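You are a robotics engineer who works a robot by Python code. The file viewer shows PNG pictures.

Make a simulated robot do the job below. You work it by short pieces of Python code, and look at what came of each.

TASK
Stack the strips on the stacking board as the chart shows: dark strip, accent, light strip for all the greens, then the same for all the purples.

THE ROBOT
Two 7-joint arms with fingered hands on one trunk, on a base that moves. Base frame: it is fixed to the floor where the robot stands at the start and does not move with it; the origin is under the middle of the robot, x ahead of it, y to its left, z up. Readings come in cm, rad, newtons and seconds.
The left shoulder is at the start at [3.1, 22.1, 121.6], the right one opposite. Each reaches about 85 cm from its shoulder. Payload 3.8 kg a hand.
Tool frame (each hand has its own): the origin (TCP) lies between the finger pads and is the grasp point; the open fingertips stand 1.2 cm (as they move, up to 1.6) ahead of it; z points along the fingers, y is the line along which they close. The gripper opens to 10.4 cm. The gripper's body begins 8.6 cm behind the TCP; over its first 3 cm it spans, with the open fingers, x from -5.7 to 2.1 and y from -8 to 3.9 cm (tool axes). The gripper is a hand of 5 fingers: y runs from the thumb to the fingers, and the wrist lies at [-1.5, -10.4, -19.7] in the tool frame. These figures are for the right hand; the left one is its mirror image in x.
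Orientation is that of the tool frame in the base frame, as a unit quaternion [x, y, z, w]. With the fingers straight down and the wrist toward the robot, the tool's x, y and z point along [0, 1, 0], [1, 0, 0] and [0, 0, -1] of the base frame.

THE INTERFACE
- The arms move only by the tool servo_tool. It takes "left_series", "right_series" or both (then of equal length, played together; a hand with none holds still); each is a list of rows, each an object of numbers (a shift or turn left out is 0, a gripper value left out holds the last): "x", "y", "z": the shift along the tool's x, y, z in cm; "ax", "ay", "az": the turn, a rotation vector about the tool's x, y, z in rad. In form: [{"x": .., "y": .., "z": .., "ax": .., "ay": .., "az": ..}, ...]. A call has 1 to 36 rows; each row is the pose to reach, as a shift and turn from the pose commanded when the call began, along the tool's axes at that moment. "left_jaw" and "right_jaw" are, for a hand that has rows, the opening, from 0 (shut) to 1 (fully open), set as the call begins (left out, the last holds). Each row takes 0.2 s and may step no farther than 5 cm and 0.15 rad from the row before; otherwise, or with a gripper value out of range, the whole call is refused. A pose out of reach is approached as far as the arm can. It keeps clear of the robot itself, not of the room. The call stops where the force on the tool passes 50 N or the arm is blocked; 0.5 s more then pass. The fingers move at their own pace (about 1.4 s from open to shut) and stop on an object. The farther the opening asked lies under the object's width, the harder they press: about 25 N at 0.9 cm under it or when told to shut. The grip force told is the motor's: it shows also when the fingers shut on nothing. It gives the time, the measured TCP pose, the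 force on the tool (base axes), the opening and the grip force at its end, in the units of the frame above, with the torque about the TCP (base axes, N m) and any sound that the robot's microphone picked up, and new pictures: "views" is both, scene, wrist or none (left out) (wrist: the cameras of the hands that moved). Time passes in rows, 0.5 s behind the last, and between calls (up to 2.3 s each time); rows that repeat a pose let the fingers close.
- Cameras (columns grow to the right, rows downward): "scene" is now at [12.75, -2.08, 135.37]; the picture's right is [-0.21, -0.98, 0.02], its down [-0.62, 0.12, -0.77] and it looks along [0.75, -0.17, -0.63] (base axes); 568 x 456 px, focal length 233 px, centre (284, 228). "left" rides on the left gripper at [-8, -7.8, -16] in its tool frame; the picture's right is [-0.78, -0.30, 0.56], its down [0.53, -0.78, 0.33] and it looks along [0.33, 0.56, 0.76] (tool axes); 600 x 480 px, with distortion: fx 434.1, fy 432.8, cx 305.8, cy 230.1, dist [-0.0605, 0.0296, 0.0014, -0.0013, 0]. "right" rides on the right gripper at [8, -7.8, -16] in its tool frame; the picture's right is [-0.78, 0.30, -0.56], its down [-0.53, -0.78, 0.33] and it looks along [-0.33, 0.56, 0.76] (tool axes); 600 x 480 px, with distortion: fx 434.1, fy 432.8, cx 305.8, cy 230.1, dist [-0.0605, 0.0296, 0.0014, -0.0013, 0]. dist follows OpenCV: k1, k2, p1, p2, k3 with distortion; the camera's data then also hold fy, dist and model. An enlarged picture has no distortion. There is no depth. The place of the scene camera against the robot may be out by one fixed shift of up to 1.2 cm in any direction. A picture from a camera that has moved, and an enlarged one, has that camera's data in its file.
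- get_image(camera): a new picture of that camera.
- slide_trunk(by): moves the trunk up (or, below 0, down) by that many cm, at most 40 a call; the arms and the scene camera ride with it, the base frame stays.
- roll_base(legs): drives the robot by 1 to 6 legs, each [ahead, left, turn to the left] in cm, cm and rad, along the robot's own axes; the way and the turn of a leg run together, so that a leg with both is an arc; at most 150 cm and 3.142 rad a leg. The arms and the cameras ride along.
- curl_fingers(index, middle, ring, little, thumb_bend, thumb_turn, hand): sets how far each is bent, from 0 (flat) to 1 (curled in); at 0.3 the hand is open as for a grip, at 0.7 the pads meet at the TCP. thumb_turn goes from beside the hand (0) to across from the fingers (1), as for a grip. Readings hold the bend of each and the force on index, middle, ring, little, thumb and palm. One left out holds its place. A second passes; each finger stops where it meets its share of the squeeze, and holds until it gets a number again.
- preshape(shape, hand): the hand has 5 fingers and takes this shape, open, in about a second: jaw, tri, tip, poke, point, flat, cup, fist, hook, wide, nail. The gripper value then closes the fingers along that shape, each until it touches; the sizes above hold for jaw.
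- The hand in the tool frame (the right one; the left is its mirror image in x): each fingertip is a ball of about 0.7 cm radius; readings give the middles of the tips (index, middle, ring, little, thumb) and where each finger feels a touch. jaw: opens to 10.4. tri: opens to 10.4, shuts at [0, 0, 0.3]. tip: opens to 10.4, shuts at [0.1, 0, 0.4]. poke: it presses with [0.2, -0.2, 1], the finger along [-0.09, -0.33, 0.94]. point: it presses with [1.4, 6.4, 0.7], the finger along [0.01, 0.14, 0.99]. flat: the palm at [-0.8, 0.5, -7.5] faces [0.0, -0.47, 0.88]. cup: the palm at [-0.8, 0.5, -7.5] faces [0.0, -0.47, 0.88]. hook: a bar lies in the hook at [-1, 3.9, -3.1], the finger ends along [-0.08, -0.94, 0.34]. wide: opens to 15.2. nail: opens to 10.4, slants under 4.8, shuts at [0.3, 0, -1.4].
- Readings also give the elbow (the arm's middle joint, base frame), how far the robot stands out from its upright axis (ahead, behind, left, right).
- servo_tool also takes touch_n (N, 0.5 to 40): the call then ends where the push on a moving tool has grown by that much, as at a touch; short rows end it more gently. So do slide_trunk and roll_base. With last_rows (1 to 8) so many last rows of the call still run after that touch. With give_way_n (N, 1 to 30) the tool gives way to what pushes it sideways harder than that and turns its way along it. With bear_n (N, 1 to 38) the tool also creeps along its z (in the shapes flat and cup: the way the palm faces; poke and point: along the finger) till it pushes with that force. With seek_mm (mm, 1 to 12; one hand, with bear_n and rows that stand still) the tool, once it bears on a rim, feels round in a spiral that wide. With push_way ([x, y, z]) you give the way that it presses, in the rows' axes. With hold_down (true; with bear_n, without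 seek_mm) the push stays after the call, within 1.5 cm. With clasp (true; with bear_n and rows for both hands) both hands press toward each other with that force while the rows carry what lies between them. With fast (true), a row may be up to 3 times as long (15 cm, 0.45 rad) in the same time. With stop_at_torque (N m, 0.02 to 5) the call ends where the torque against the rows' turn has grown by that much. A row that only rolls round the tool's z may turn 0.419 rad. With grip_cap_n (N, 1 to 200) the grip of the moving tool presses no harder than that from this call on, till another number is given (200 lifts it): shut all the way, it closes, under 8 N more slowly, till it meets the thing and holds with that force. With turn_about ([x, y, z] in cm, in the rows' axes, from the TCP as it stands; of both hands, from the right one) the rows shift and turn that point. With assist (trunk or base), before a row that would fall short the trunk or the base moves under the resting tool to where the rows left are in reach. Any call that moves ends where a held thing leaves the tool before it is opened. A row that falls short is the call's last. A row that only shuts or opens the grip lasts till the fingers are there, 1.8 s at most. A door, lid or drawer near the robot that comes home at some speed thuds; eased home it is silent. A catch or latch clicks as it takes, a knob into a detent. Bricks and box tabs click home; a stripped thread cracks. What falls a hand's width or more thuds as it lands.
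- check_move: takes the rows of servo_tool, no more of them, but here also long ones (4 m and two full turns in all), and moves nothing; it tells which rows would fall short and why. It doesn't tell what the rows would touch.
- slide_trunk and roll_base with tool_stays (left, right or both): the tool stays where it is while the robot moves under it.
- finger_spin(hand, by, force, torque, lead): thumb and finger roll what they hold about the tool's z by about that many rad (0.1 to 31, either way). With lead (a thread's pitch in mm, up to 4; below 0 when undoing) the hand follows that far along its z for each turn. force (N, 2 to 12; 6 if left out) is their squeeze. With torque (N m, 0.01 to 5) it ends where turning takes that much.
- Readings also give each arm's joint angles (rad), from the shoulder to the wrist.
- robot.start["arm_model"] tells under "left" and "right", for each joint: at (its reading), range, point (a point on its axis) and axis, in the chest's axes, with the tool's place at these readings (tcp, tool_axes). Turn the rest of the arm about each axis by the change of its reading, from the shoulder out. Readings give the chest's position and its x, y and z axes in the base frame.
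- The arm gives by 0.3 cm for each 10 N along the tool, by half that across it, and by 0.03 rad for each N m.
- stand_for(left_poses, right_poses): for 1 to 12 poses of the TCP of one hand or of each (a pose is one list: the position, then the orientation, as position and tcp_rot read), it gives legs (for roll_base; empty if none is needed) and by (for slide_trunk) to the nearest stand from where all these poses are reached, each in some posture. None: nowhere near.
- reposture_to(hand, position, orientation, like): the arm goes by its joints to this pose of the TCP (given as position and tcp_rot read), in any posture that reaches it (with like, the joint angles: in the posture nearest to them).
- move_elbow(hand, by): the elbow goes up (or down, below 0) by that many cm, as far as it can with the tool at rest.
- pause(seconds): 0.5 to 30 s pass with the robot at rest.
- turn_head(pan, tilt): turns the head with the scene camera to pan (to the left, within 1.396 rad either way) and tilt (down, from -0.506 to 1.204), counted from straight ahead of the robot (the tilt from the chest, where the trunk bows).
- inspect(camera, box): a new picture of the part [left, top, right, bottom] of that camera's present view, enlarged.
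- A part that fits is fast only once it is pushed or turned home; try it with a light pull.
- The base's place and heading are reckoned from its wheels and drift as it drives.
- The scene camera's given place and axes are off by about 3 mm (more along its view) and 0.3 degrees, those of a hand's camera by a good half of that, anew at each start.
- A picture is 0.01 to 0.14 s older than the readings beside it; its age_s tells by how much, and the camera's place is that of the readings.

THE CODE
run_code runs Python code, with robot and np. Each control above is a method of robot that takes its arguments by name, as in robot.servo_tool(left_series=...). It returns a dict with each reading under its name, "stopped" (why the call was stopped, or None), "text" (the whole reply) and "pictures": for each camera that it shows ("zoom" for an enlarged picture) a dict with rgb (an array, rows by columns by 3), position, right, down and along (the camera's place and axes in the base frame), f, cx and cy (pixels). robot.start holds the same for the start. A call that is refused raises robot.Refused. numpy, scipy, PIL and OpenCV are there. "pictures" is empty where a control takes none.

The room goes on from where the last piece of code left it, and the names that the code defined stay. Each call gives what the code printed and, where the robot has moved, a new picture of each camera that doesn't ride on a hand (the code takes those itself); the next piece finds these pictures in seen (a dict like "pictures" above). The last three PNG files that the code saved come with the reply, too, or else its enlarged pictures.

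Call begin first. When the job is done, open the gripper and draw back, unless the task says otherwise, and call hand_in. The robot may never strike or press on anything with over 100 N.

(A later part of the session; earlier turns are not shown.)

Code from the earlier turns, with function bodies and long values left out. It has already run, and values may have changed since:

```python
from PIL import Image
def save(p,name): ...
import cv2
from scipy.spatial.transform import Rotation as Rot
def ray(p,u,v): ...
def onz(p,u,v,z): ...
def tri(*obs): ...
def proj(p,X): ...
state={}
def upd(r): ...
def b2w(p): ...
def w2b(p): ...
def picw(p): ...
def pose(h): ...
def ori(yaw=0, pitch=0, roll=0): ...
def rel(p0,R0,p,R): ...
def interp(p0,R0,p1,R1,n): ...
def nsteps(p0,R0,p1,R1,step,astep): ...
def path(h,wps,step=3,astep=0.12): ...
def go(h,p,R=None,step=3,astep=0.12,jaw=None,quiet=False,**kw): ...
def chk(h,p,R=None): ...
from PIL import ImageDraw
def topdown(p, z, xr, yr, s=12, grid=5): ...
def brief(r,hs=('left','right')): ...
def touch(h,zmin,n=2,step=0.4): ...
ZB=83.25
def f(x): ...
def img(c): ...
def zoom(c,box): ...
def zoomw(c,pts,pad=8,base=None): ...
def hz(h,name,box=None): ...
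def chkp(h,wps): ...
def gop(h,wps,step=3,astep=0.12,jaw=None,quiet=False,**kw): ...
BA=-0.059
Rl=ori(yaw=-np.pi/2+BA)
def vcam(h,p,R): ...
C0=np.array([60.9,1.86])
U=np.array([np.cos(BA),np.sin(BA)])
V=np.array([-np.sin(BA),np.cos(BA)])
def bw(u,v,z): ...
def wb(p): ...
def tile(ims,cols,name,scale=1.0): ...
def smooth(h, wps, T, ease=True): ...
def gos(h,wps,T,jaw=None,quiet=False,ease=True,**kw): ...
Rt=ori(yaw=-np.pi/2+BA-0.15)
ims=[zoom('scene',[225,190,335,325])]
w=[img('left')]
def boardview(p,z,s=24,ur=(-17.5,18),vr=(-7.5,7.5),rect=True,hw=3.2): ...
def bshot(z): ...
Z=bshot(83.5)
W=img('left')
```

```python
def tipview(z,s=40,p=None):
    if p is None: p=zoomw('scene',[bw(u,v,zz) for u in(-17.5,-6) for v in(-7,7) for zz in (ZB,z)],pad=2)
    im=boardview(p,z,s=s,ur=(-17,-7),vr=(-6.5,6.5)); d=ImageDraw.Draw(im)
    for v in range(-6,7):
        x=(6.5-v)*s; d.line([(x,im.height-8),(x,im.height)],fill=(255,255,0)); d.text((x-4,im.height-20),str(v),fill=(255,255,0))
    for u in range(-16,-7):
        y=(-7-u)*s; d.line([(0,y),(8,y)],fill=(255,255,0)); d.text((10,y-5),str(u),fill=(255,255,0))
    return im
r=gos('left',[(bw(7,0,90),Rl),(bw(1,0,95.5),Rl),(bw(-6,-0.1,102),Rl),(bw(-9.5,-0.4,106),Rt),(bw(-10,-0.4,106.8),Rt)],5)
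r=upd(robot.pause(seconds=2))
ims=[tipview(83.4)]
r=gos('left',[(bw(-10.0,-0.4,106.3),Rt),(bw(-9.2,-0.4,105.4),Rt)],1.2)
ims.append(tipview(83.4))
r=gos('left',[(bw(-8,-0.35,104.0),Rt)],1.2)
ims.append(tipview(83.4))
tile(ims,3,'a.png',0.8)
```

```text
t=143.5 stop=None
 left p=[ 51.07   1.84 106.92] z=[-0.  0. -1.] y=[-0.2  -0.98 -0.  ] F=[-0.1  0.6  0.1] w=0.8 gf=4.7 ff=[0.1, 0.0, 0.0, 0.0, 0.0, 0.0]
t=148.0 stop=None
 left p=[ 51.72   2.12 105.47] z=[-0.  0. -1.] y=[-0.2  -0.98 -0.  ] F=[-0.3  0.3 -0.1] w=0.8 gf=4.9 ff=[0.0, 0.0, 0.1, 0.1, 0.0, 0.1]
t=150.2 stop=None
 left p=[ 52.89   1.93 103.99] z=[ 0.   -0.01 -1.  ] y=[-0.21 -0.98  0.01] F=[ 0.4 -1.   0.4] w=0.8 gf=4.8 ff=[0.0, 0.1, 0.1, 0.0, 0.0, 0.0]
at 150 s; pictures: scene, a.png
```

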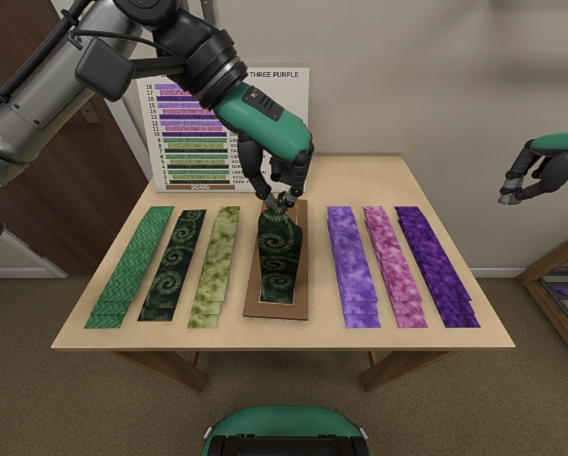

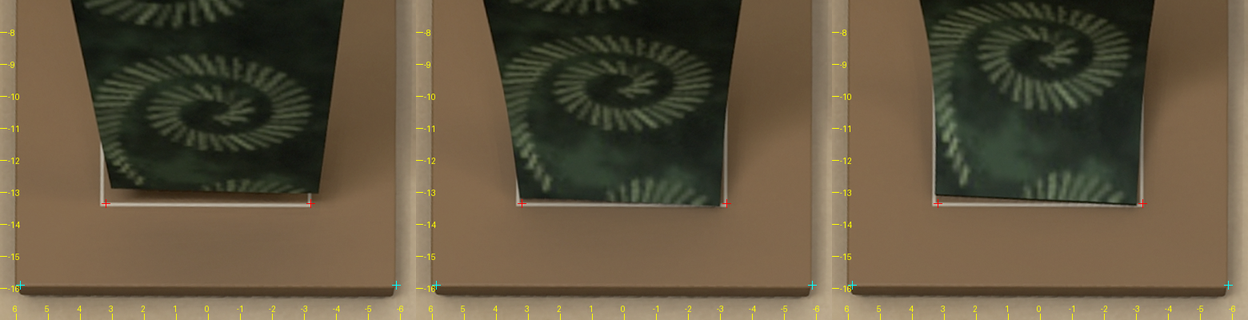

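```python
r=gos('left',[(bw(-5,-0.2,101.5),Rl),(bw(1.5,0,95.3),Rl),(bw(7.5,0,89.6),Rl),(bw(10.8,0,86),Rl),(bw(11.3,0,84.7),Rl)],5)
Z=bshot(83.5); ims=[boardview(Z,83.5)]
hz('left','b.png',[220,130,600,480])
tile(ims,1,'a.png')
```

```text
t=155.4 stop=None
 left p=[71.99  1.33 84.67] z=[-0.  0. -1.] y=[-0.06 -1.   -0.  ] F=[-0.1  0.4  0.3] w=0.8 gf=5.5 ff=[0.0, 0.0, 0.0, 0.1, 0.0, 0.0]
at 155 s; pictures: scene, b.png, a.png
```

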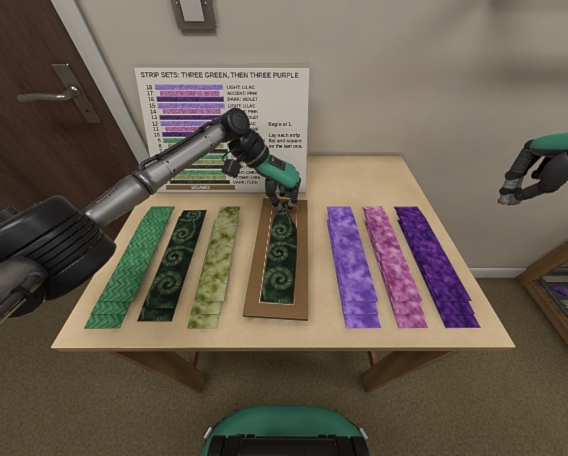

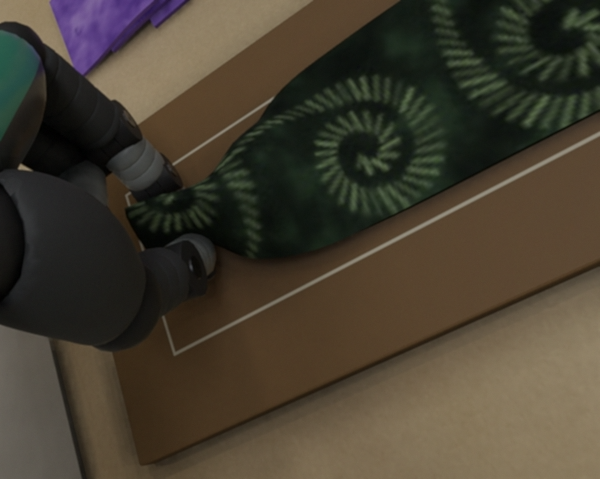

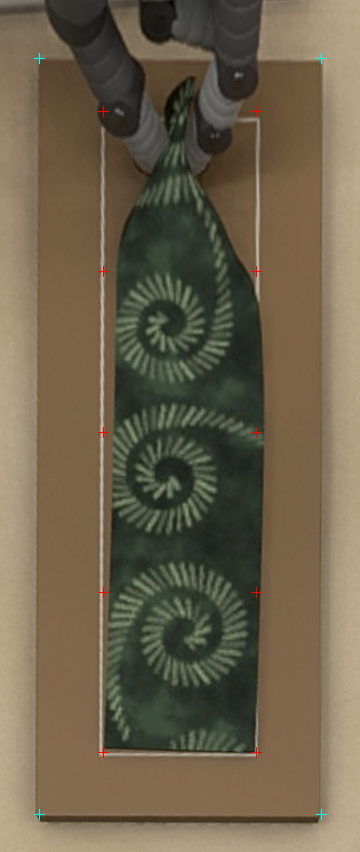

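```python
r=gos('left',[(bw(11.55,0.3,84.6),Rl)],1.0)
ims=[boardview(bshot(83.5),83.5)]
r=upd(robot.servo_tool(left_series=[{}]*3,left_jaw=0.3)); brief(r,('left',))
ims.append(boardview(bshot(83.5),83.5)); w=[zoom('left',[220,130,600,480])]
r=upd(robot.servo_tool(left_series=[{}]*3,left_jaw=0.7)); brief(r,('left',))
ims.append(boardview(bshot(83.5),83.5)); w.append(zoom('left',[220,130,600,480]))
tile(ims,3,'a.png'); tile(w,2,'b.png',0.8)
```

```text
t=156.9 stop=None
 left p=[72.52  1.38 84.57] z=[ 0.01  0.   -1.  ] y=[-0.05 -1.   -0.  ] F=[-0.2 -0.8  0.7] w=0.8 gf=4.5 ff=[0.0, 0.0, 0.0, 0.0, 0.1, 0.0]
t=158.3 stop=None
 left p=[72.53  1.37 84.57] z=[ 0.01  0.   -1.  ] y=[-0.05 -1.   -0.  ] F=[0.4 0.5 0.6] w=3.06 gf=0.0 ff=[0.1, 0.0, 0.0, 0.0, 0.1, 0.0]
  ! left_mean force: [-0.17, -0.19, 0.17]
  ! right_mean force: [-0.33, 0.14, -0.3]
t=159.7 stop=None
 left p=[72.53  1.37 84.57] z=[ 0.01  0.   -1.  ] y=[-0.05 -1.   -0.  ] F=[0.2 0.7 0.2] w=7.33 gf=0.1 ff=[0.0, 0.1, 0.0, 0.0, 0.1, 0.0]
  ! left_mean force: [0.03, 0.12, 0.03]
  ! right_mean force: [-0.08, -0.13, -0.17]
at 160 s; pictures: scene, a.png, b.png
```

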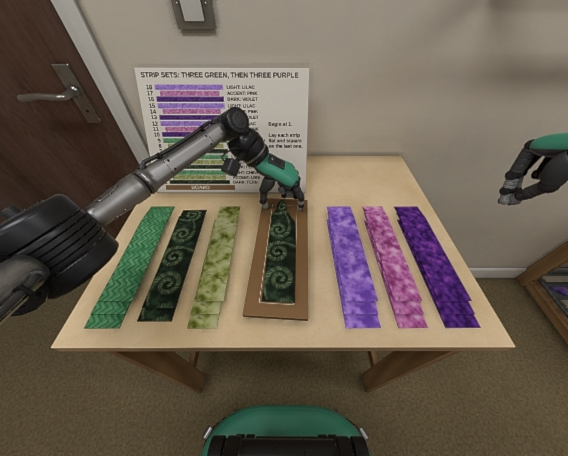

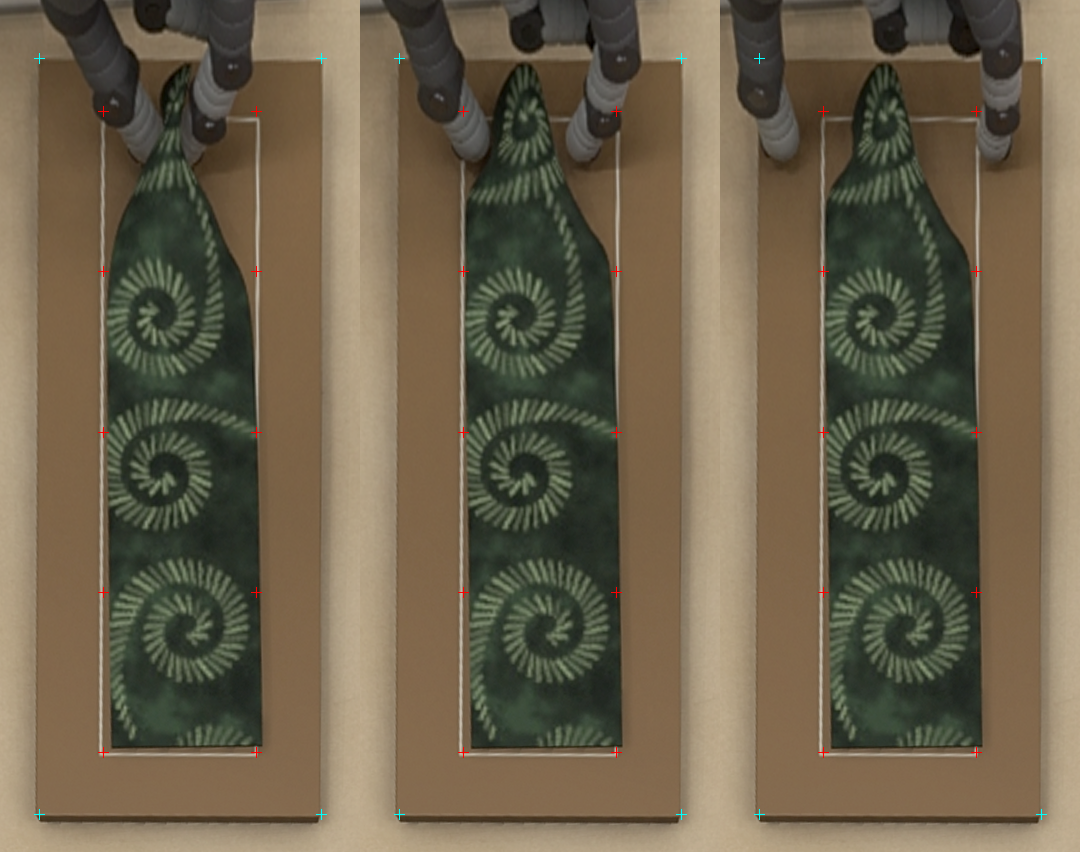

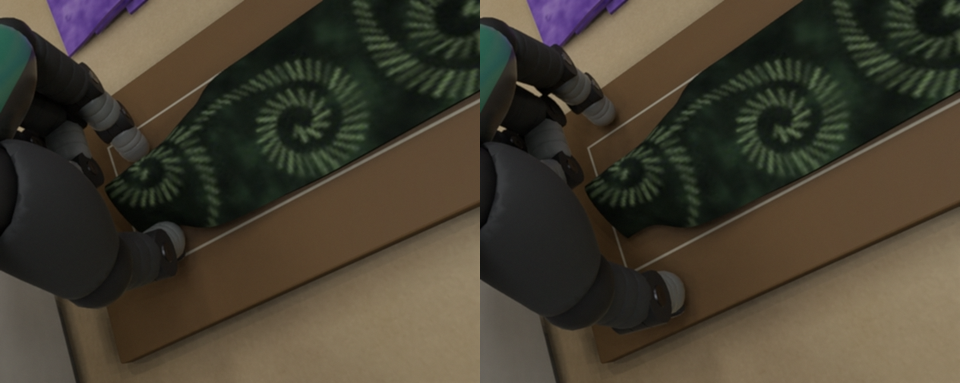

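```python
r=upd(robot.servo_tool(left_series=[{}]*8,left_jaw=0.0,grip_cap_n=5)); brief(r,('left',)); print(r['left_fingertips'])
r=gos('left',[(bw(11.1,0.25,86.5),Rl),(bw(10.0,0.2,89),Rl)],1.6); print(r['left_fingertips'])
ims=[boardview(bshot(83.5),83.5)];w=[zoom('left',[220,130,600,480])]
tile(ims,3,'a.png',0.7); tile(w,2,'b.png',0.8)
```

```text
t=163.8 stop=None
 left p=[72.53  1.37 84.57] z=[ 0.01  0.   -1.  ] y=[-0.05 -1.   -0.  ] F=[-0.3  0.1  0.7] w=0.01 gf=4.7 ff=[0.0, 0.0, 0.0, 0.0, 0.0, 0.0]
  ! left_mean force: [-0.12, -0.03, -0.03]
  ! right_mean force: [-0.03, 0.06, -0.02]
[[-0.25, 0.37, 0.41], [0.91, -0.35, -5.56], [2.52, -0.56, -6.26], [3.63, -0.72, -6.97], [0.05, -1.15, 0.24]]
t=165.8 stop=None
 left p=[70.93  1.63 88.93] z=[-0. -0. -1.] y=[-0.06 -1.    0.  ] F=[ 1.  -1.2 -0.1] w=0.01 gf=5.0 ff=[0.1, 0.0, 0.1, 0.0, 0.0, 0.1]
[[-0.25, 0.37, 0.41], [0.9, -0.21, -5.78], [2.51, -0.5, -6.43], [3.63, -0.72, -6.97], [0.05, -1.15, 0.24]]
at 166 s; pictures: scene, a.png, b.png
```

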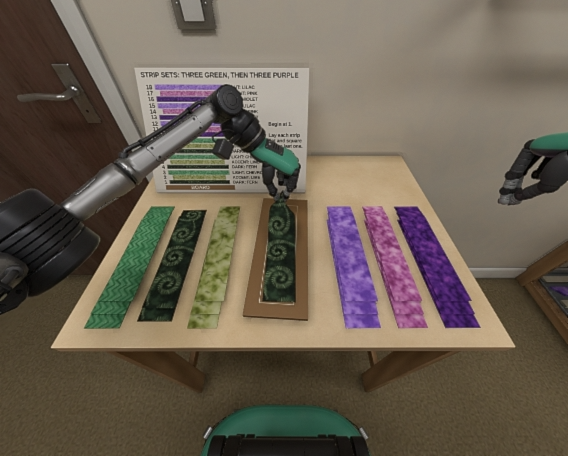

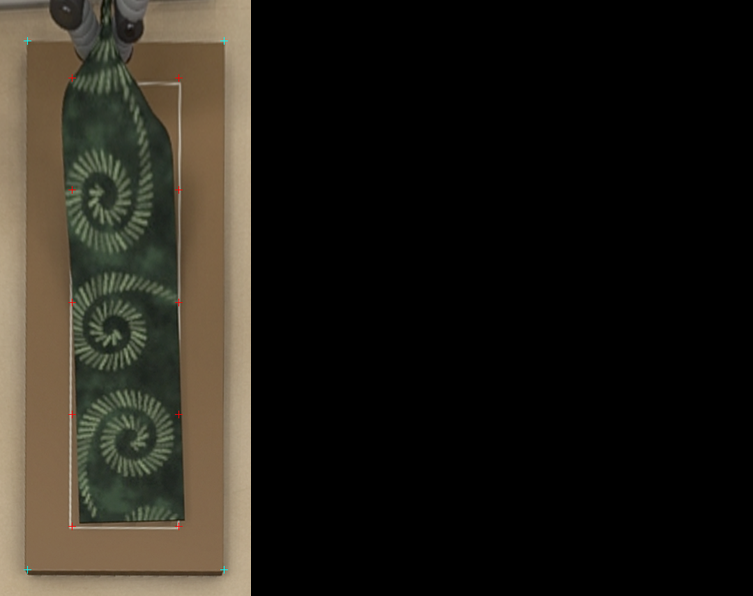

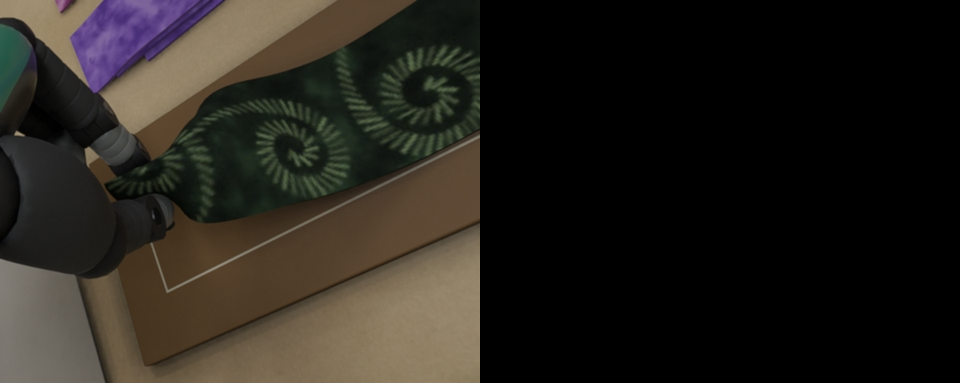

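```python
r=gos('left',[(bw(9.9,-0.3,89),Rl)],0.8)
ims=[boardview(bshot(83.5),83.5)]
r=upd(robot.servo_tool(left_series=[{}]*3,left_jaw=0.8,grip_cap_n=200)); brief(r,('left',))
ims.append(boardview(bshot(83.5),83.5)); w=[zoom('left',[220,130,600,480])]
tile(ims,2,'a.png'); tile(w,1,'b.png',0.8)
```

```text
t=167.0 stop=None
 left p=[70.63  0.85 88.99] z=[ 0.  0. -1.] y=[-0.06 -1.    0.  ] F=[-0.2  0.7 -0.6] w=0.01 gf=4.6 ff=[0.0, 0.0, 0.0, 0.0, 0.0, 0.1]
t=168.4 stop=None
 left p=[70.64  0.85 89.  ] z=[ 0.  0. -1.] y=[-0.06 -1.    0.  ] F=[0.3 0.1 0.8] w=8.25 gf=0.1 ff=[0.0, 0.0, 0.0, 0.0, 0.0, 0.0]
  ! left_mean force: [-0.06, -0.12, -0.09]
  ! right_mean force: [0.26, 0.08, 0.01]
at 168 s; pictures: scene, a.png, b.png
```

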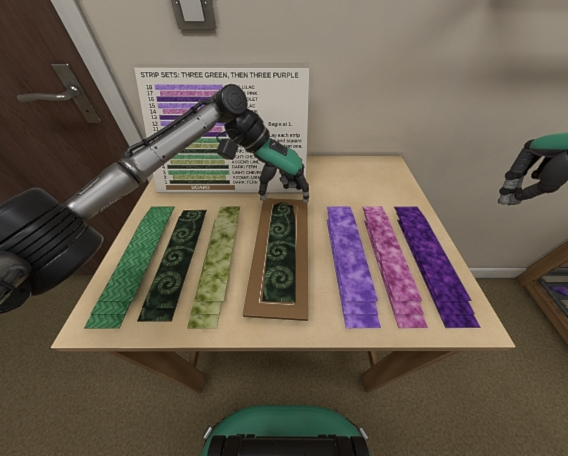

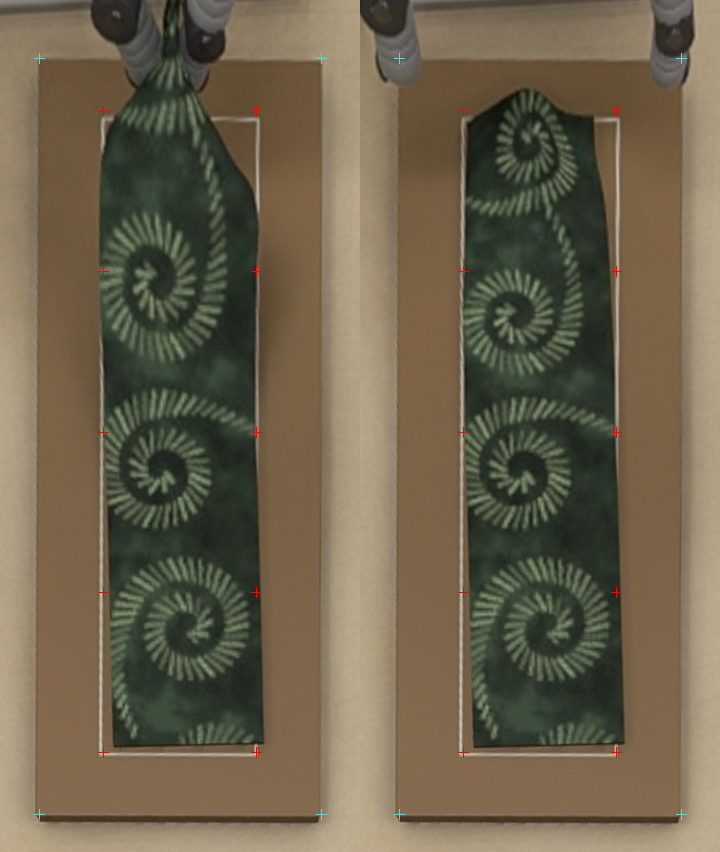

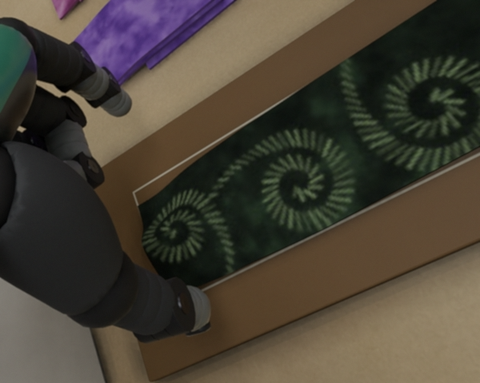

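```python
r=upd(robot.servo_tool(left_series=[{}]*2,left_jaw=0.0,grip_cap_n=8)); 
r=upd(robot.pause(seconds=1.0)); print(state['left_fingertips'])
r=gos('left',[(bw(11.8,0.5,86.3),Rl)],1.0)
r=touch('left',84.3,n=1.5,step=0.3)
w=[zoom('left',[220,130,600,480])]
r=gos('left',[(bw(11.8,0.5,90),Rl)],1.0)
ims=[boardview(bshot(83.5),83.5)]; w.append(zoom('left',[220,130,600,480]))
tile(ims,1,'a.png'); tile(w,2,'b.png',0.8)
```

```text
[[-0.25, 0.21, 0.44], [0.92, -0.34, -5.49], [2.5, -0.66, -6.33], [3.64, -0.64, -6.8], [0.05, -0.69, 0.28]]
t=174.7 stop=None
 left p=[72.75  1.65 86.39] z=[ 0.  0. -1.] y=[-0.06 -1.    0.  ] F=[-0.  -0.4  0. ] w=0.02 gf=8.3 ff=[0.0, 0.0, 0.0, 0.1, 0.0, 0.0]
t=177.1 stop=stopped in row 7 (left hand): the force on the tool changed by as much as was asked; the commanded pose now lies on the row's line, as far along as the tool got
 left p=[72.78  1.7  84.43] z=[ 0.  0. -1.] y=[-0.06 -1.    0.  ] F=[-0.  -0.3  0.6] w=0.02 gf=7.5 ff=[0.1, 0.0, 0.1, 0.1, 0.1, 0.0]
  ! stopped in row 7 (left hand): the force on the tool changed by as much as was asked; the commanded pose now lies on the row's line, as far along as the tool got
t=178.5 stop=None
 left p=[72.68  1.79 89.98] z=[ 0.  0. -1.] y=[-0.06 -1.    0.  ] F=[ 0.2  0.5 -0.7] w=0.02 gf=7.4 ff=[0.1, 0.0, 0.0, 0.0, 0.0, 0.0]
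at 180 s; pictures: scene, a.png, b.png
```

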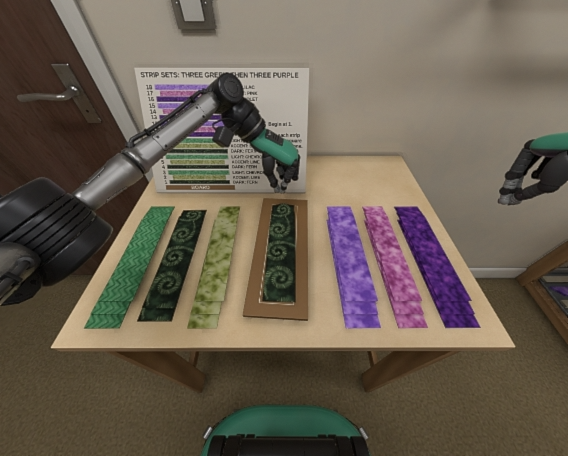

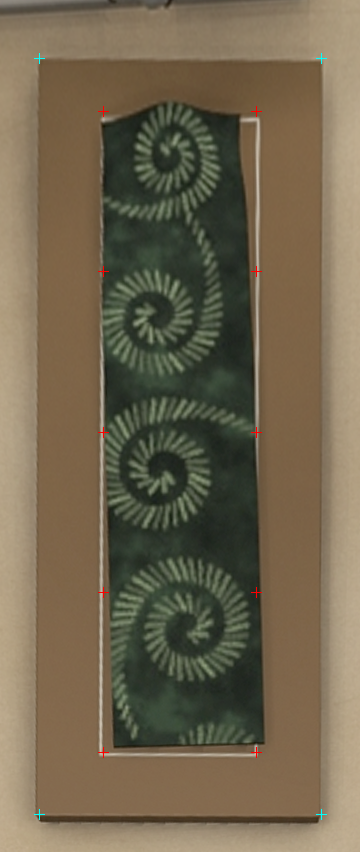

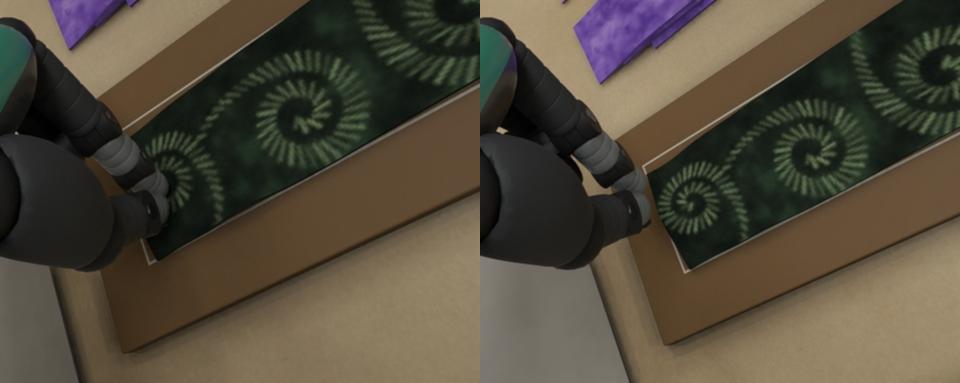

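```python
def farview(z,s=50,p=None):
    if p is None: p=zoomw('scene',[bw(u,v,zz) for u in(6,17) for v in(-6.5,6.5) for zz in (ZB,z)],pad=2)
    return boardview(p,z,s=s,ur=(7,16.5),vr=(-6.2,6.2))
r=gos('left',[(bw(11,8,92),Rl)],1.4,quiet=True)
ims=[farview(83.5)]
W=zoomw('left',[bw(u,v,83.5) for u in(8,15) for v in(-4,4)]); save(W,'b.png')
r=upd(robot.pause(seconds=10))
ims.append(farview(83.5))
tile(ims,2,'a.png',0.8)
```

```text
at 196 s; pictures: scene, b.png, a.png
```

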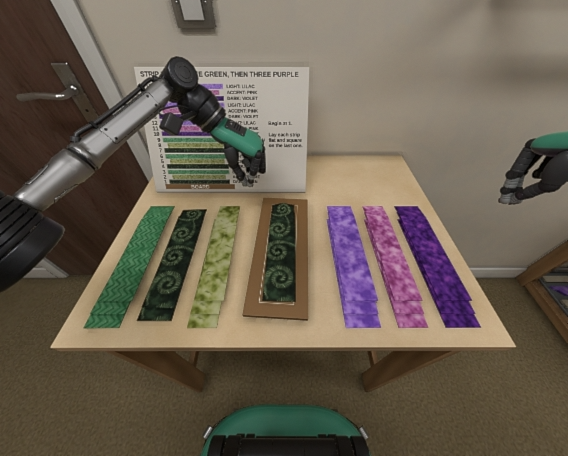

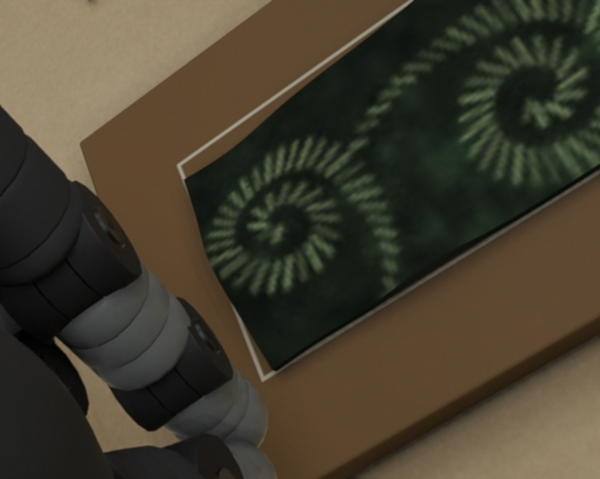

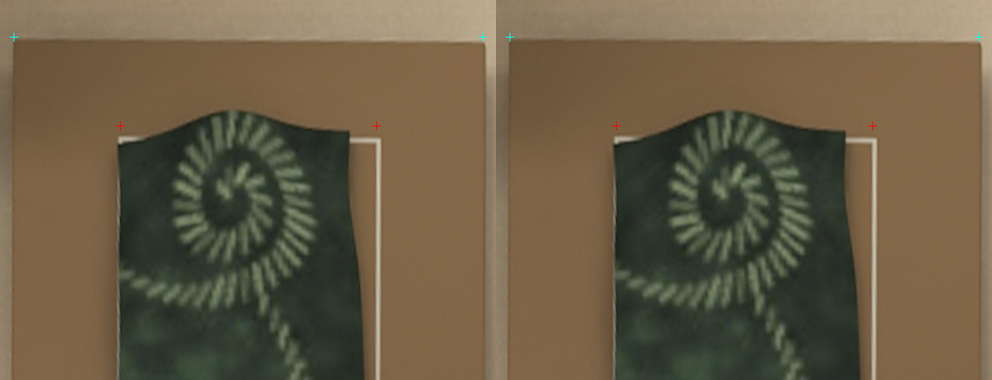

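```python
r=gos('left',[(bw(12.1,0.35,88),Rl),(bw(12.1,0.35,85.5),Rl)],1.8,jaw=0.08,quiet=True,grip_cap_n=200); print(r['left_fingertips'])
r=touch('left',84.2,n=1.2,step=0.25); print(r['left_fingertips'])
w=[zoom('left',[220,130,600,480])]
r=upd(robot.servo_tool(left_series=[{}]*2,left_jaw=0.3)); brief(r,('left',)); print(r['left_fingertips'])
w.append(zoom('left',[220,130,600,480]))
r=gos('left',[(bw(12.1,0.35,88),Rl),(bw(11,6,92),Rl)],1.8,quiet=True)
tile([boardview(bshot(83.5),83.5)],1,'a.png'); tile(w,2,'b.png',0.8)
```

```text
[[-0.08, 1.13, 0.39], [0.82, -0.43, -4.74], [2.51, -0.68, -5.45], [3.6, -0.77, -6.15], [-0.01, -1.23, 0.27]]
t=201.3 stop=stopped in row 5 (left hand): the force on the tool changed by as much as was asked; the commanded pose now lies on the row's line, as far along as the tool got
 left p=[72.73  1.56 84.43] z=[ 0.  0. -1.] y=[-0.05 -1.   -0.  ] F=[-0.1 -0.5  1.5] w=0.76 gf=0.1 ff=[0.1, 0.1, 0.1, 0.0, 0.0, 0.1]
  ! stopped in row 5 (left hand): the force on the tool changed by as much as was asked; the commanded pose now lies on the row's line, as far along as the tool got
[[-0.08, 1.13, 0.39], [0.87, -0.45, -4.73], [2.51, -0.68, -5.45], [3.6, -0.77, -6.15], [-0.01, -1.23, 0.27]]
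t=203.3 stop=None
 left p=[72.73  1.55 84.41] z=[ 0.  0. -1.] y=[-0.05 -1.    0.  ] F=[-0.1 -0.6  0.7] w=3.3 gf=0.1 ff=[0.1, 0.0, 0.1, 0.1, 0.0, 0.0]
  ! left_mean force: [-0.03, 0.03, 1.05]
  ! right_mean force: [-0.09, 0.1, 0.04]
[[-0.04, 2.09, 0.35], [0.8, -0.43, -4.78], [2.51, -0.68, -5.45], [3.6, -0.77, -6.15], [-0.01, -2.42, 0.31]]
at 205 s; pictures: scene, a.png, b.png
```

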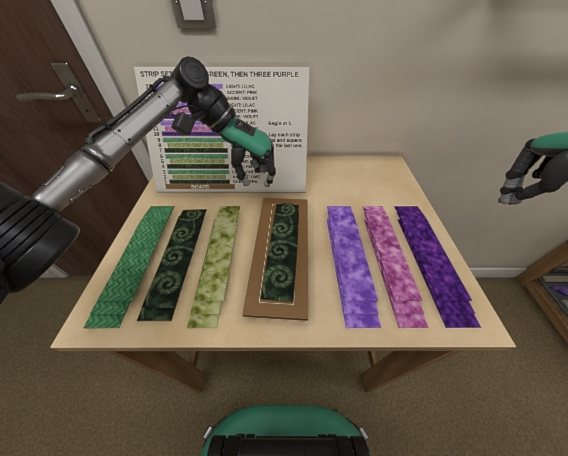

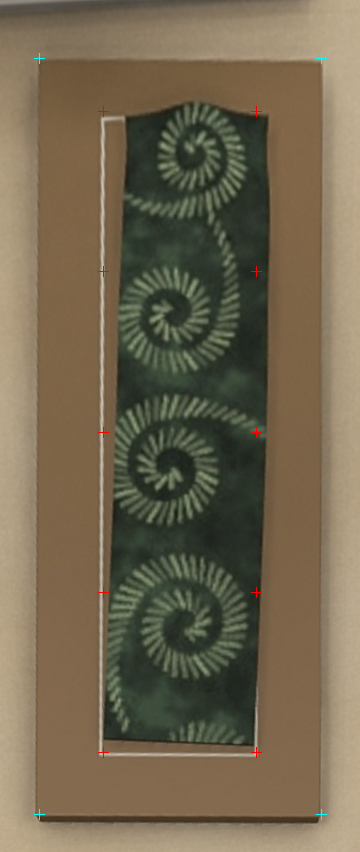

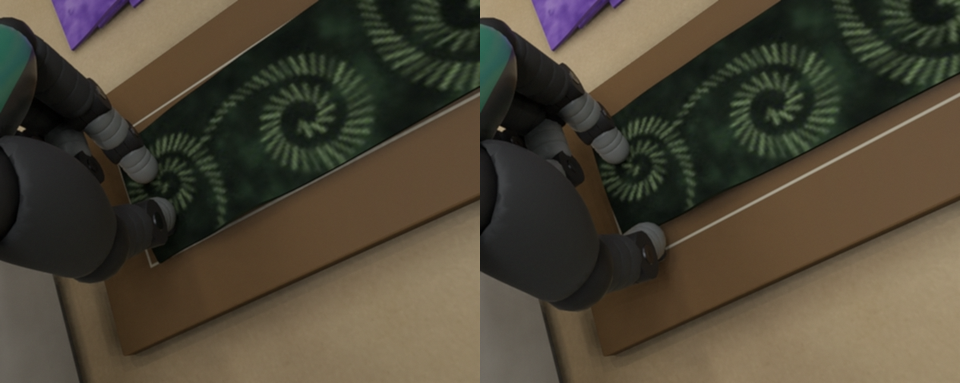

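```python
r=gos('left',[(bw(12.6,-0.7,88),Rl),(bw(12.6,-0.7,85.5),Rl)],1.8,jaw=0.0,quiet=True,grip_cap_n=10); print(r['left_fingertips'])
r=touch('left',84.2,n=2,step=0.25); print(r['left_fingertips'],wb(pose('left')[0]))
p,R=pose('left')
r=go('left',p+np.r_[V*0.7,0],R,step=0.15,bear_n=3); print(wb(pose('left')[0]))
w=[zoom('left',[220,130,600,480])]
p,R=pose('left')
r=gos('left',[(p+[0,0,4],Rl),(bw(11,6,92),Rl)],1.8,quiet=True)
tile([boardview(bshot(83.5),83.5)],1,'a.png'); tile(w,1,'b.png',0.8)
```

```text
[[-0.12, 0.12, 0.31], [0.84, -0.38, -4.97], [2.5, -0.7, -5.82], [3.57, -0.83, -6.45], [0.16, -0.92, 0.3]]
t=209.8 stop=stopped in row 6 (left hand): the force on the tool changed by as much as was asked; the commanded pose now lies on the row's line, as far along as the tool got
 left p=[73.43  0.59 84.5 ] z=[-0.  0. -1.] y=[-0.06 -1.   -0.  ] F=[-0.9  0.8  2. ] w=0.02 gf=9.9 ff=[0.1, 0.0, 0.0, 0.0, 0.0, 0.0]
  ! stopped in row 6 (left hand): the force on the tool changed by as much as was asked; the commanded pose now lies on the row's line, as far along as the tool got
[[-0.15, 0.25, 0.43], [0.92, -0.3, -5.71], [2.42, -0.66, -6.42], [3.53, -0.68, -6.82], [0.17, -0.67, 0.35]] [12.58756885 -0.53196373 84.5       ]
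t=211.2 stop=None
 left p=[73.6   1.02 84.34] z=[ 0.  0. -1.] y=[-0.06 -1.    0.  ] F=[ 0.  -1.4  3.1] w=0.02 gf=10.0 ff=[0.0, 0.0, 0.0, 0.1, 0.1, 0.1]
[12.72832393 -0.08487536 84.34      ]
at 214 s; pictures: scene, a.png, b.png
```

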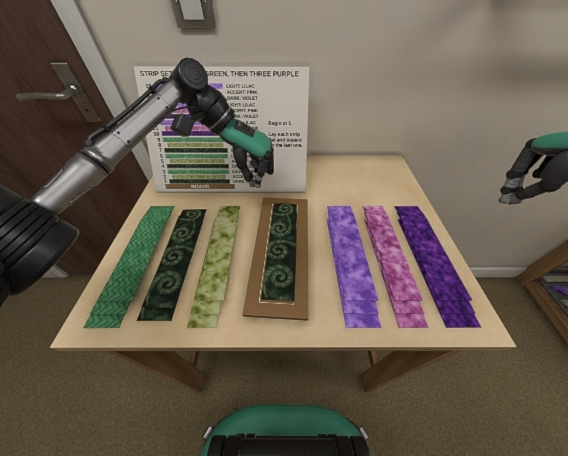

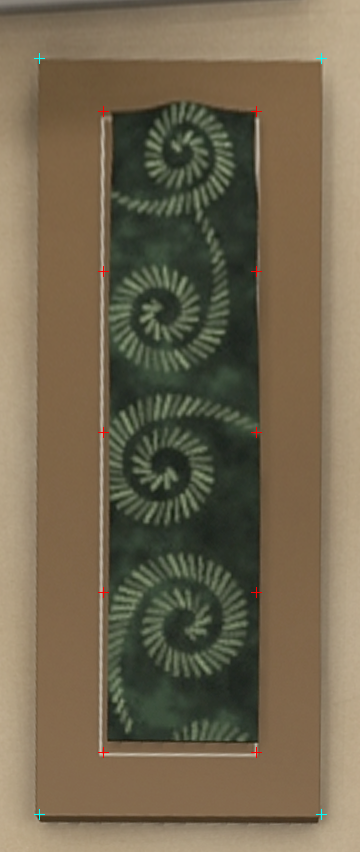

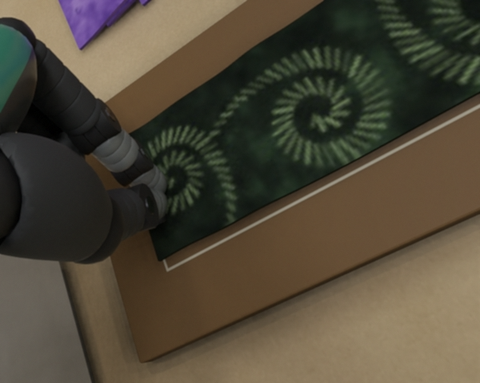

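```python
r=gos('left',[(bw(-3,0,89),Rl),(bw(-3,0,85.3),Rl)],2.4,quiet=True)
r=touch('left',84.2,n=1.5,step=0.25)
p,R=pose('left')
r=go('left',p+np.r_[V*0.2-U*0.4,0],R,step=0.1,bear_n=2); print(wb(p),wb(pose('left')[0]))
p,R=pose('left')
r=gos('left',[(p+[0,0,5],Rl)],1.0,quiet=True)
def Rgrip(h,yaw=0.0,pitch=0.0):
    return ori(yaw=(-np.pi/2 if h=='left' else np.pi/2)+yaw,pitch=pitch)
def pileview(h,x,y,p=None,s=40):
    if p is None: p=zoomw(h,[[x+a,y+b,82.35] for a in(-9,3) for b in(-6,6)],pad=2)
    im=topdown(p,82.35,(x-9,x+3),(y-6,y+6),s=s,grid=1)
    return Image.fromarray((255*(np.array(im)/255.)**0.75).astype(np.uint8))
r=gos('left',[([72,15.4,91],Rgrip('left')),([75,17,90],Rgrip('left'))],2.4,jaw=0.62,grip_cap_n=200)
tile([boardview(bshot(83.5),83.5,s=16),pileview('left',74.9,15.4),pileview('scene',74.9,15.4)],3,'a.png')
```

```text
t=220.7 stop=stopped in row 5 (left hand): the force on the tool changed by as much as was asked; the commanded pose now lies on the row's line, as far along as the tool got
 left p=[57.87  2.   84.53] z=[-0.  0. -1.] y=[-0.06 -1.   -0.  ] F=[-0.6 -0.1  0.6] w=0.02 gf=9.7 ff=[0.0, 0.0, 0.0, 0.0, 0.1, 0.0]
  ! stopped in row 5 (left hand): the force on the tool changed by as much as was asked; the commanded pose now lies on the row's line, as far along as the tool got
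t=222.2 stop=None
 left p=[57.42  2.19 84.43] z=[-0.  0. -1.] y=[-0.06 -1.   -0.  ] F=[ 0.1 -0.2  0.7] w=0.02 gf=10.5 ff=[0.1, 0.1, 0.1, 0.0, 0.0, 0.1]
[-3.03004823e+00 -4.35614844e-02  8.45300000e+01] [-3.49511595  0.12320788 84.43      ]
t=226.7 stop=None
 left p=[74.93 17.15 90.04] z=[ 0.   -0.01 -1.  ] y=[-0.   -1.    0.01] F=[-0.3  0.7  0.1] w=6.28 gf=0.0 ff=[0.1, 0.0, 0.0, 0.0, 0.1, 0.1]
at 227 s; pictures: scene, a.png
```

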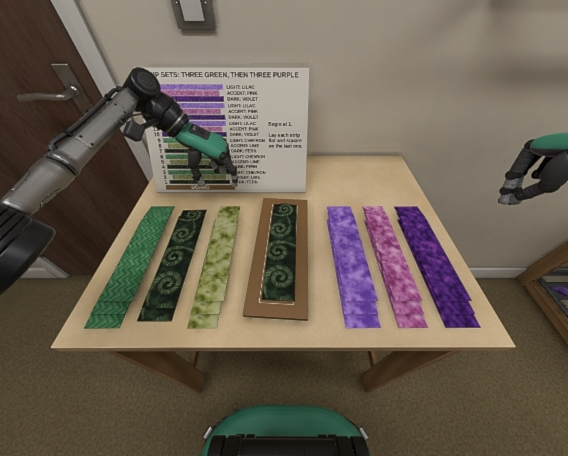

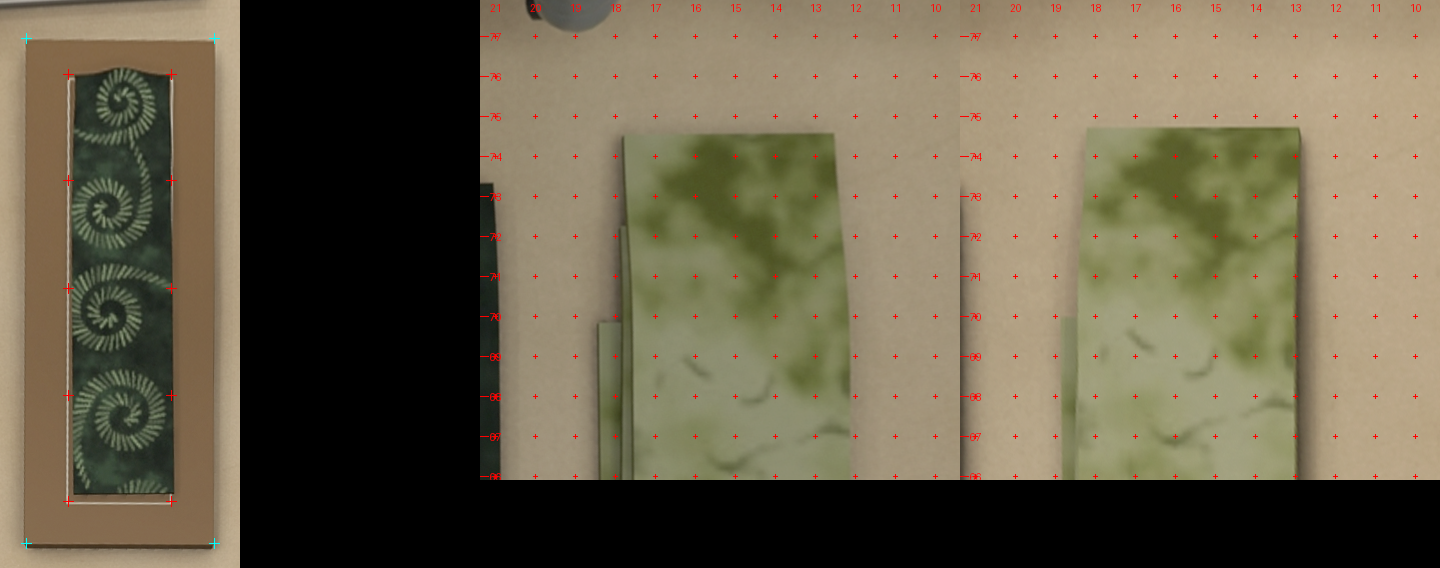

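```python
def settle(h,p,R,tol=0.12,n=2):
    for i in range(n):
        q,_=pose(h)
        if np.linalg.norm((q-p)[:2])<tol: break
        go(h,p,R,quiet=True)
def ncam(h,box): 
    b=list(box)
    if h=='right': b=[611-box[2],box[1],611-box[0],box[3]]
    b[0]=max(b[0],0); b[2]=min(b[2],600)
    return zoom(h,b)
def pick(h,xe,y,w,yaw=0.0,back=1.3,cap=4,roll=0.0):
    R=Rgrip(h,yaw,0.02)*Rot.from_euler('y',roll); x=xe-back
    gos(h,[([x,y,88],R),([x,y,84.3],R)],2.0,jaw=(w+1.15)/10.4,quiet=True,grip_cap_n=200)
    settle(h,np.array([x,y,84.0]),R)
    for i in range(3):
        r=go(h,[x,y,82.7],R,step=0.25,touch_n=1.5,quiet=True)
        if pose(h)[0][2]<83.25: break
    print('touch',pose(h)[0].round(2),r[h+'_finger forces'])
    ims=[ncam(h,[220,170,480,440])]
    r=upd(robot.servo_tool(**{h+'_series':[{}]*3,h+'_jaw':(w-1.3)/10.4},grip_cap_n=3)); print(r[h+'_fingertips'][0],r[h+'_fingertips'][4],r[h+'_finger forces'])
    ims.append(ncam(h,[220,170,480,440]))
    r=upd(robot.servo_tool(**{h+'_series':[{}]*9,h+'_jaw':0.0},grip_cap_n=cap)); print(r[h+'_fingertips'][0],r[h+'_fingertips'][4],r[h+'_grip_force'])
    r=go(h,[x-1.2,y,89],R,step=0.8); print(r[h+'_fingertips'][0],r[h+'_fingertips'][4])
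    ims.append(ncam(h,[220,130,600,480]))
    return ims
ims=pick('left',74.65,15.3,5.3); tile(ims,3,'a.png',0.7)
```

```text
touch [73.36 15.33 83.23] [0.1, 0.0, 0.1, 0.0, 0.7, 0.1]
[0.01, 2.25, 0.3] [0.02, -2.41, 0.28] [0.0, 0.0, 0.0, 0.1, 0.9, 0.0]
[-0.04, 0.95, 0.17] [-0.19, -1.08, 0.23] 3.9
t=237.0 stop=None
 left p=[72.09 15.42 89.02] z=[-0.   -0.02 -1.  ] y=[-0.   -1.    0.02] F=[ 0.3 -1.2  0.1] w=1.48 gf=4.0 ff=[0.0, 0.1, 0.0, 0.0, 0.0, 0.0]
[-0.12, 0.88, 0.2] [-0.1, -1.05, 0.17]
at 237 s; pictures: scene, a.png
```

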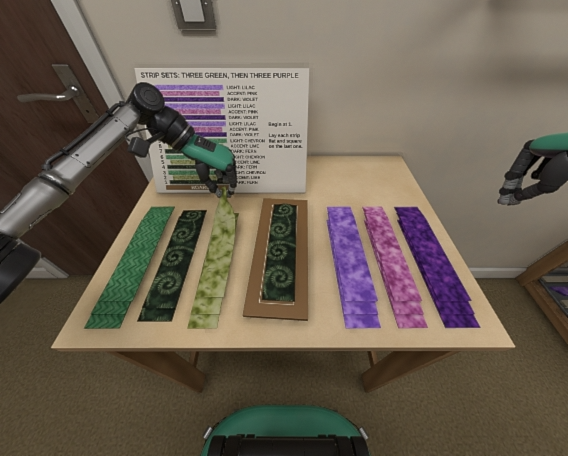

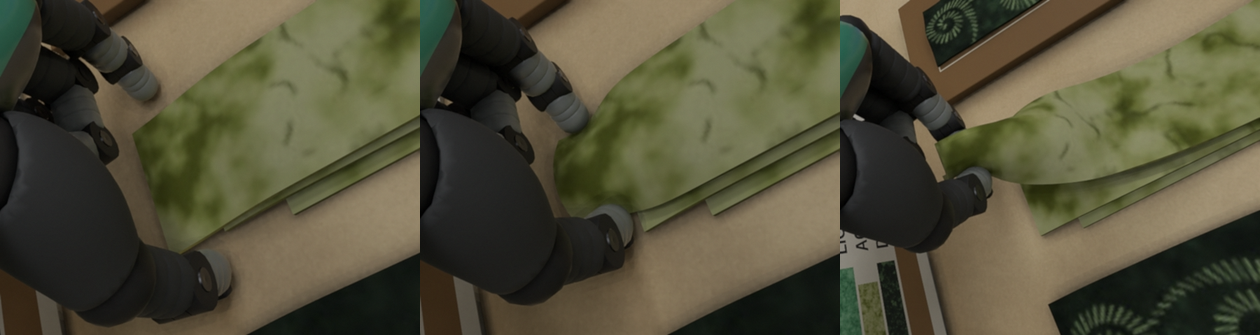

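```python
HANG=22.8
def top(n): return ZB+0.29*n     # top of n laid strips
def carry(h,n,v0=-0.15,u0=-9.8,tw=0.0,clear=1.6):
    p,R=pose(h); x,y=p[0],p[1]; zc=max(top(n),83.2)+HANG+4.5
    R0=Rgrip(h)
    gos(h,[([x-3.5,y,96],R0),([x-8.5,y,103],R0),([x-12.5,y,109],R0),([x-14,y,zc],R0)],4.4,quiet=True)
    R1=Rgrip(h,BA+tw)
    gos(h,[(bw(u0,v0,zc),R1)],max(3.2,0.18*abs(y)//0.2*0.2),quiet=True)
    r=gos(h,[(bw(u0,v0,top(n)+HANG+clear),R1)],1.6,quiet=True)
    r=upd(robot.pause(seconds=2)); print('hover',wb(pose(h)[0]).round(2),r[h+'_fingertips'][0],r[h+'_fingertips'][4])
def hover_pics(h,n):
    global HS,HW
    HS=zoomw('scene',[bw(u,v,zz) for u in(-17.5,-6) for v in(-7,7) for zz in (ZB,top(n)+2)],pad=2)
    HW=zoomw(h,[bw(u,v,zz) for u in(-17,-10) for v in(-5,5) for zz in (top(n),top(n)+3)],pad=5)
    return [tipview(top(n),p=HS),HW]
carry('left',1)
tile(hover_pics('left',1),2,'a.png')
```

```text
t=240.0 stop=stopped in row 13 (left hand): the held thing left the tool; the commanded pose is now the measured one
 left p=[ 65.33  15.15 100.78] z=[ 0.   -0.01 -1.  ] y=[-0.   -1.    0.01] F=[-0.2  0.6 -1. ] w=0.41 gf=0.1 ff=[0.0, 0.1, 0.0, 0.0, 0.1, 0.1]
  ! stopped in row 13 (left hand): the held thing left the tool; the commanded pose is now the measured one
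hover [ -9.78  -0.17 108.  ] [-0.2, 0.54, 0.39] [0.07, -0.55, 0.3]
at 247 s; pictures: scene, a.png
```

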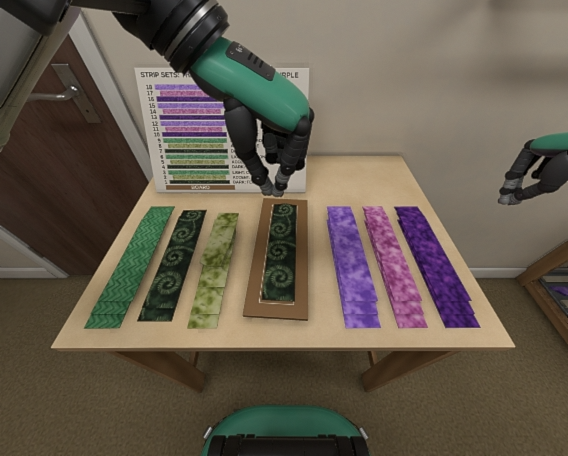

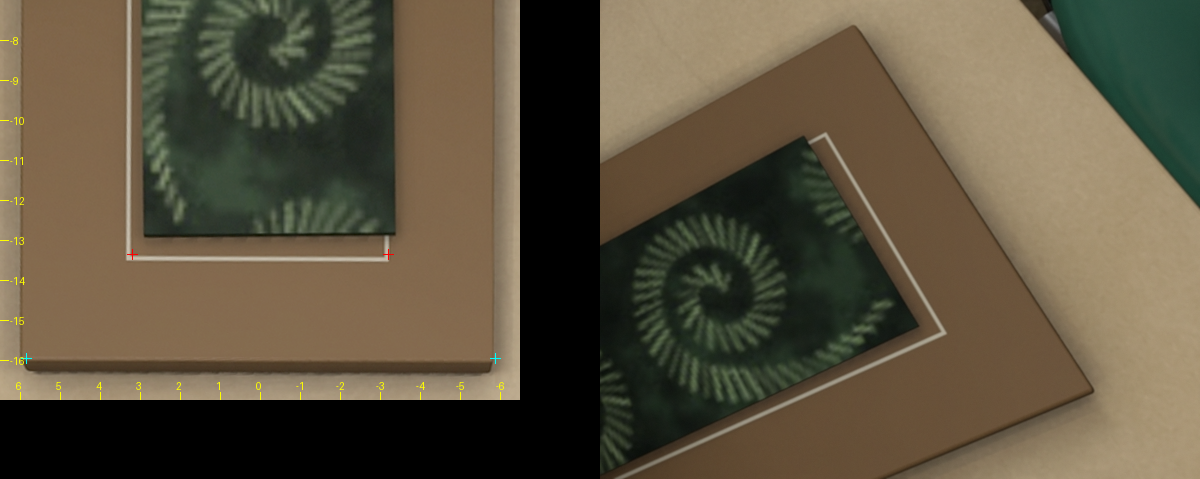

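```python
r=gos('left',[([60,24,100],Rgrip('left'))],2.6,quiet=True)
Z=zoomw('scene',[[x,y,82.5] for x in(40,80) for y in(8,30)]); save(Z,'a.png')
W=img('left'); save(W,'b.png')
```

```text
at 250 s; pictures: scene, a.png, b.png
```

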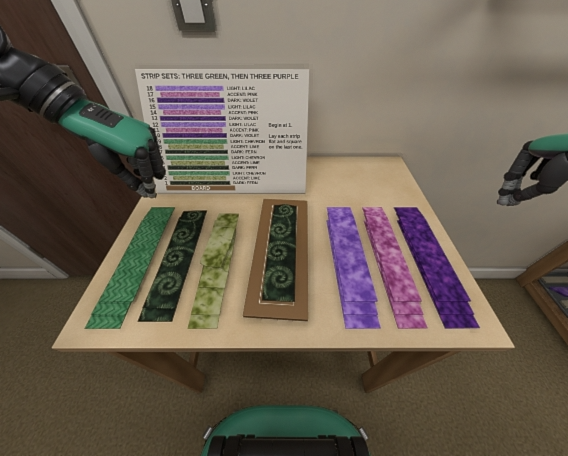

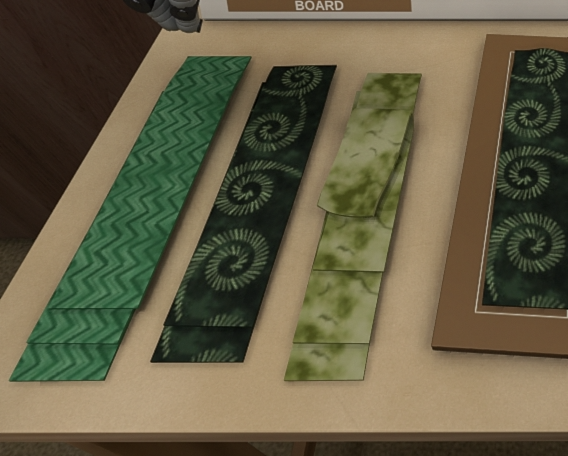

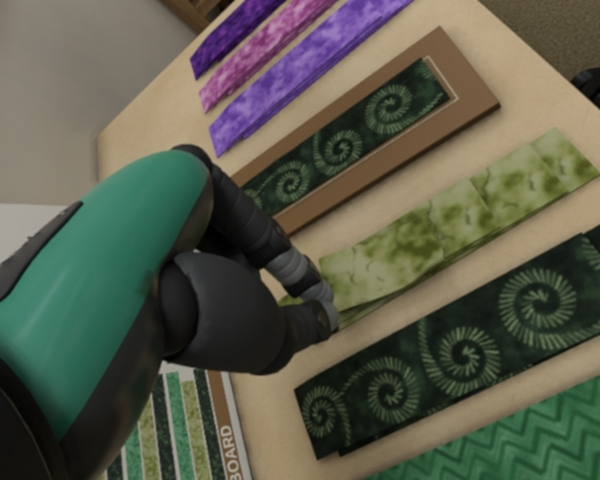

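```python
r=gos('left',[([66,26,91],Rgrip('left',0,0.35))],2.0)
W1=zoomw('left',[[x,y,z] for x in(54,72) for y in(12,19) for z in(82,85)],pad=3); save(W1,'a.png')
S2=zoomw('scene',[[x,y,z] for x in(50,73) for y in(11,20) for z in(82,85)],pad=2); save(S2,'b.png')
```

```text
t=252.5 stop=None
 left p=[66.05 25.93 91.11] z=[ 0.   -0.34 -0.94] y=[ 0.   -0.94  0.34] F=[ 0.2 -0.2  1. ] w=0.02 gf=3.6 ff=[0.1, 0.1, 0.0, 0.1, 0.0, 0.0]
at 252 s; pictures: scene, a.png, b.png
```

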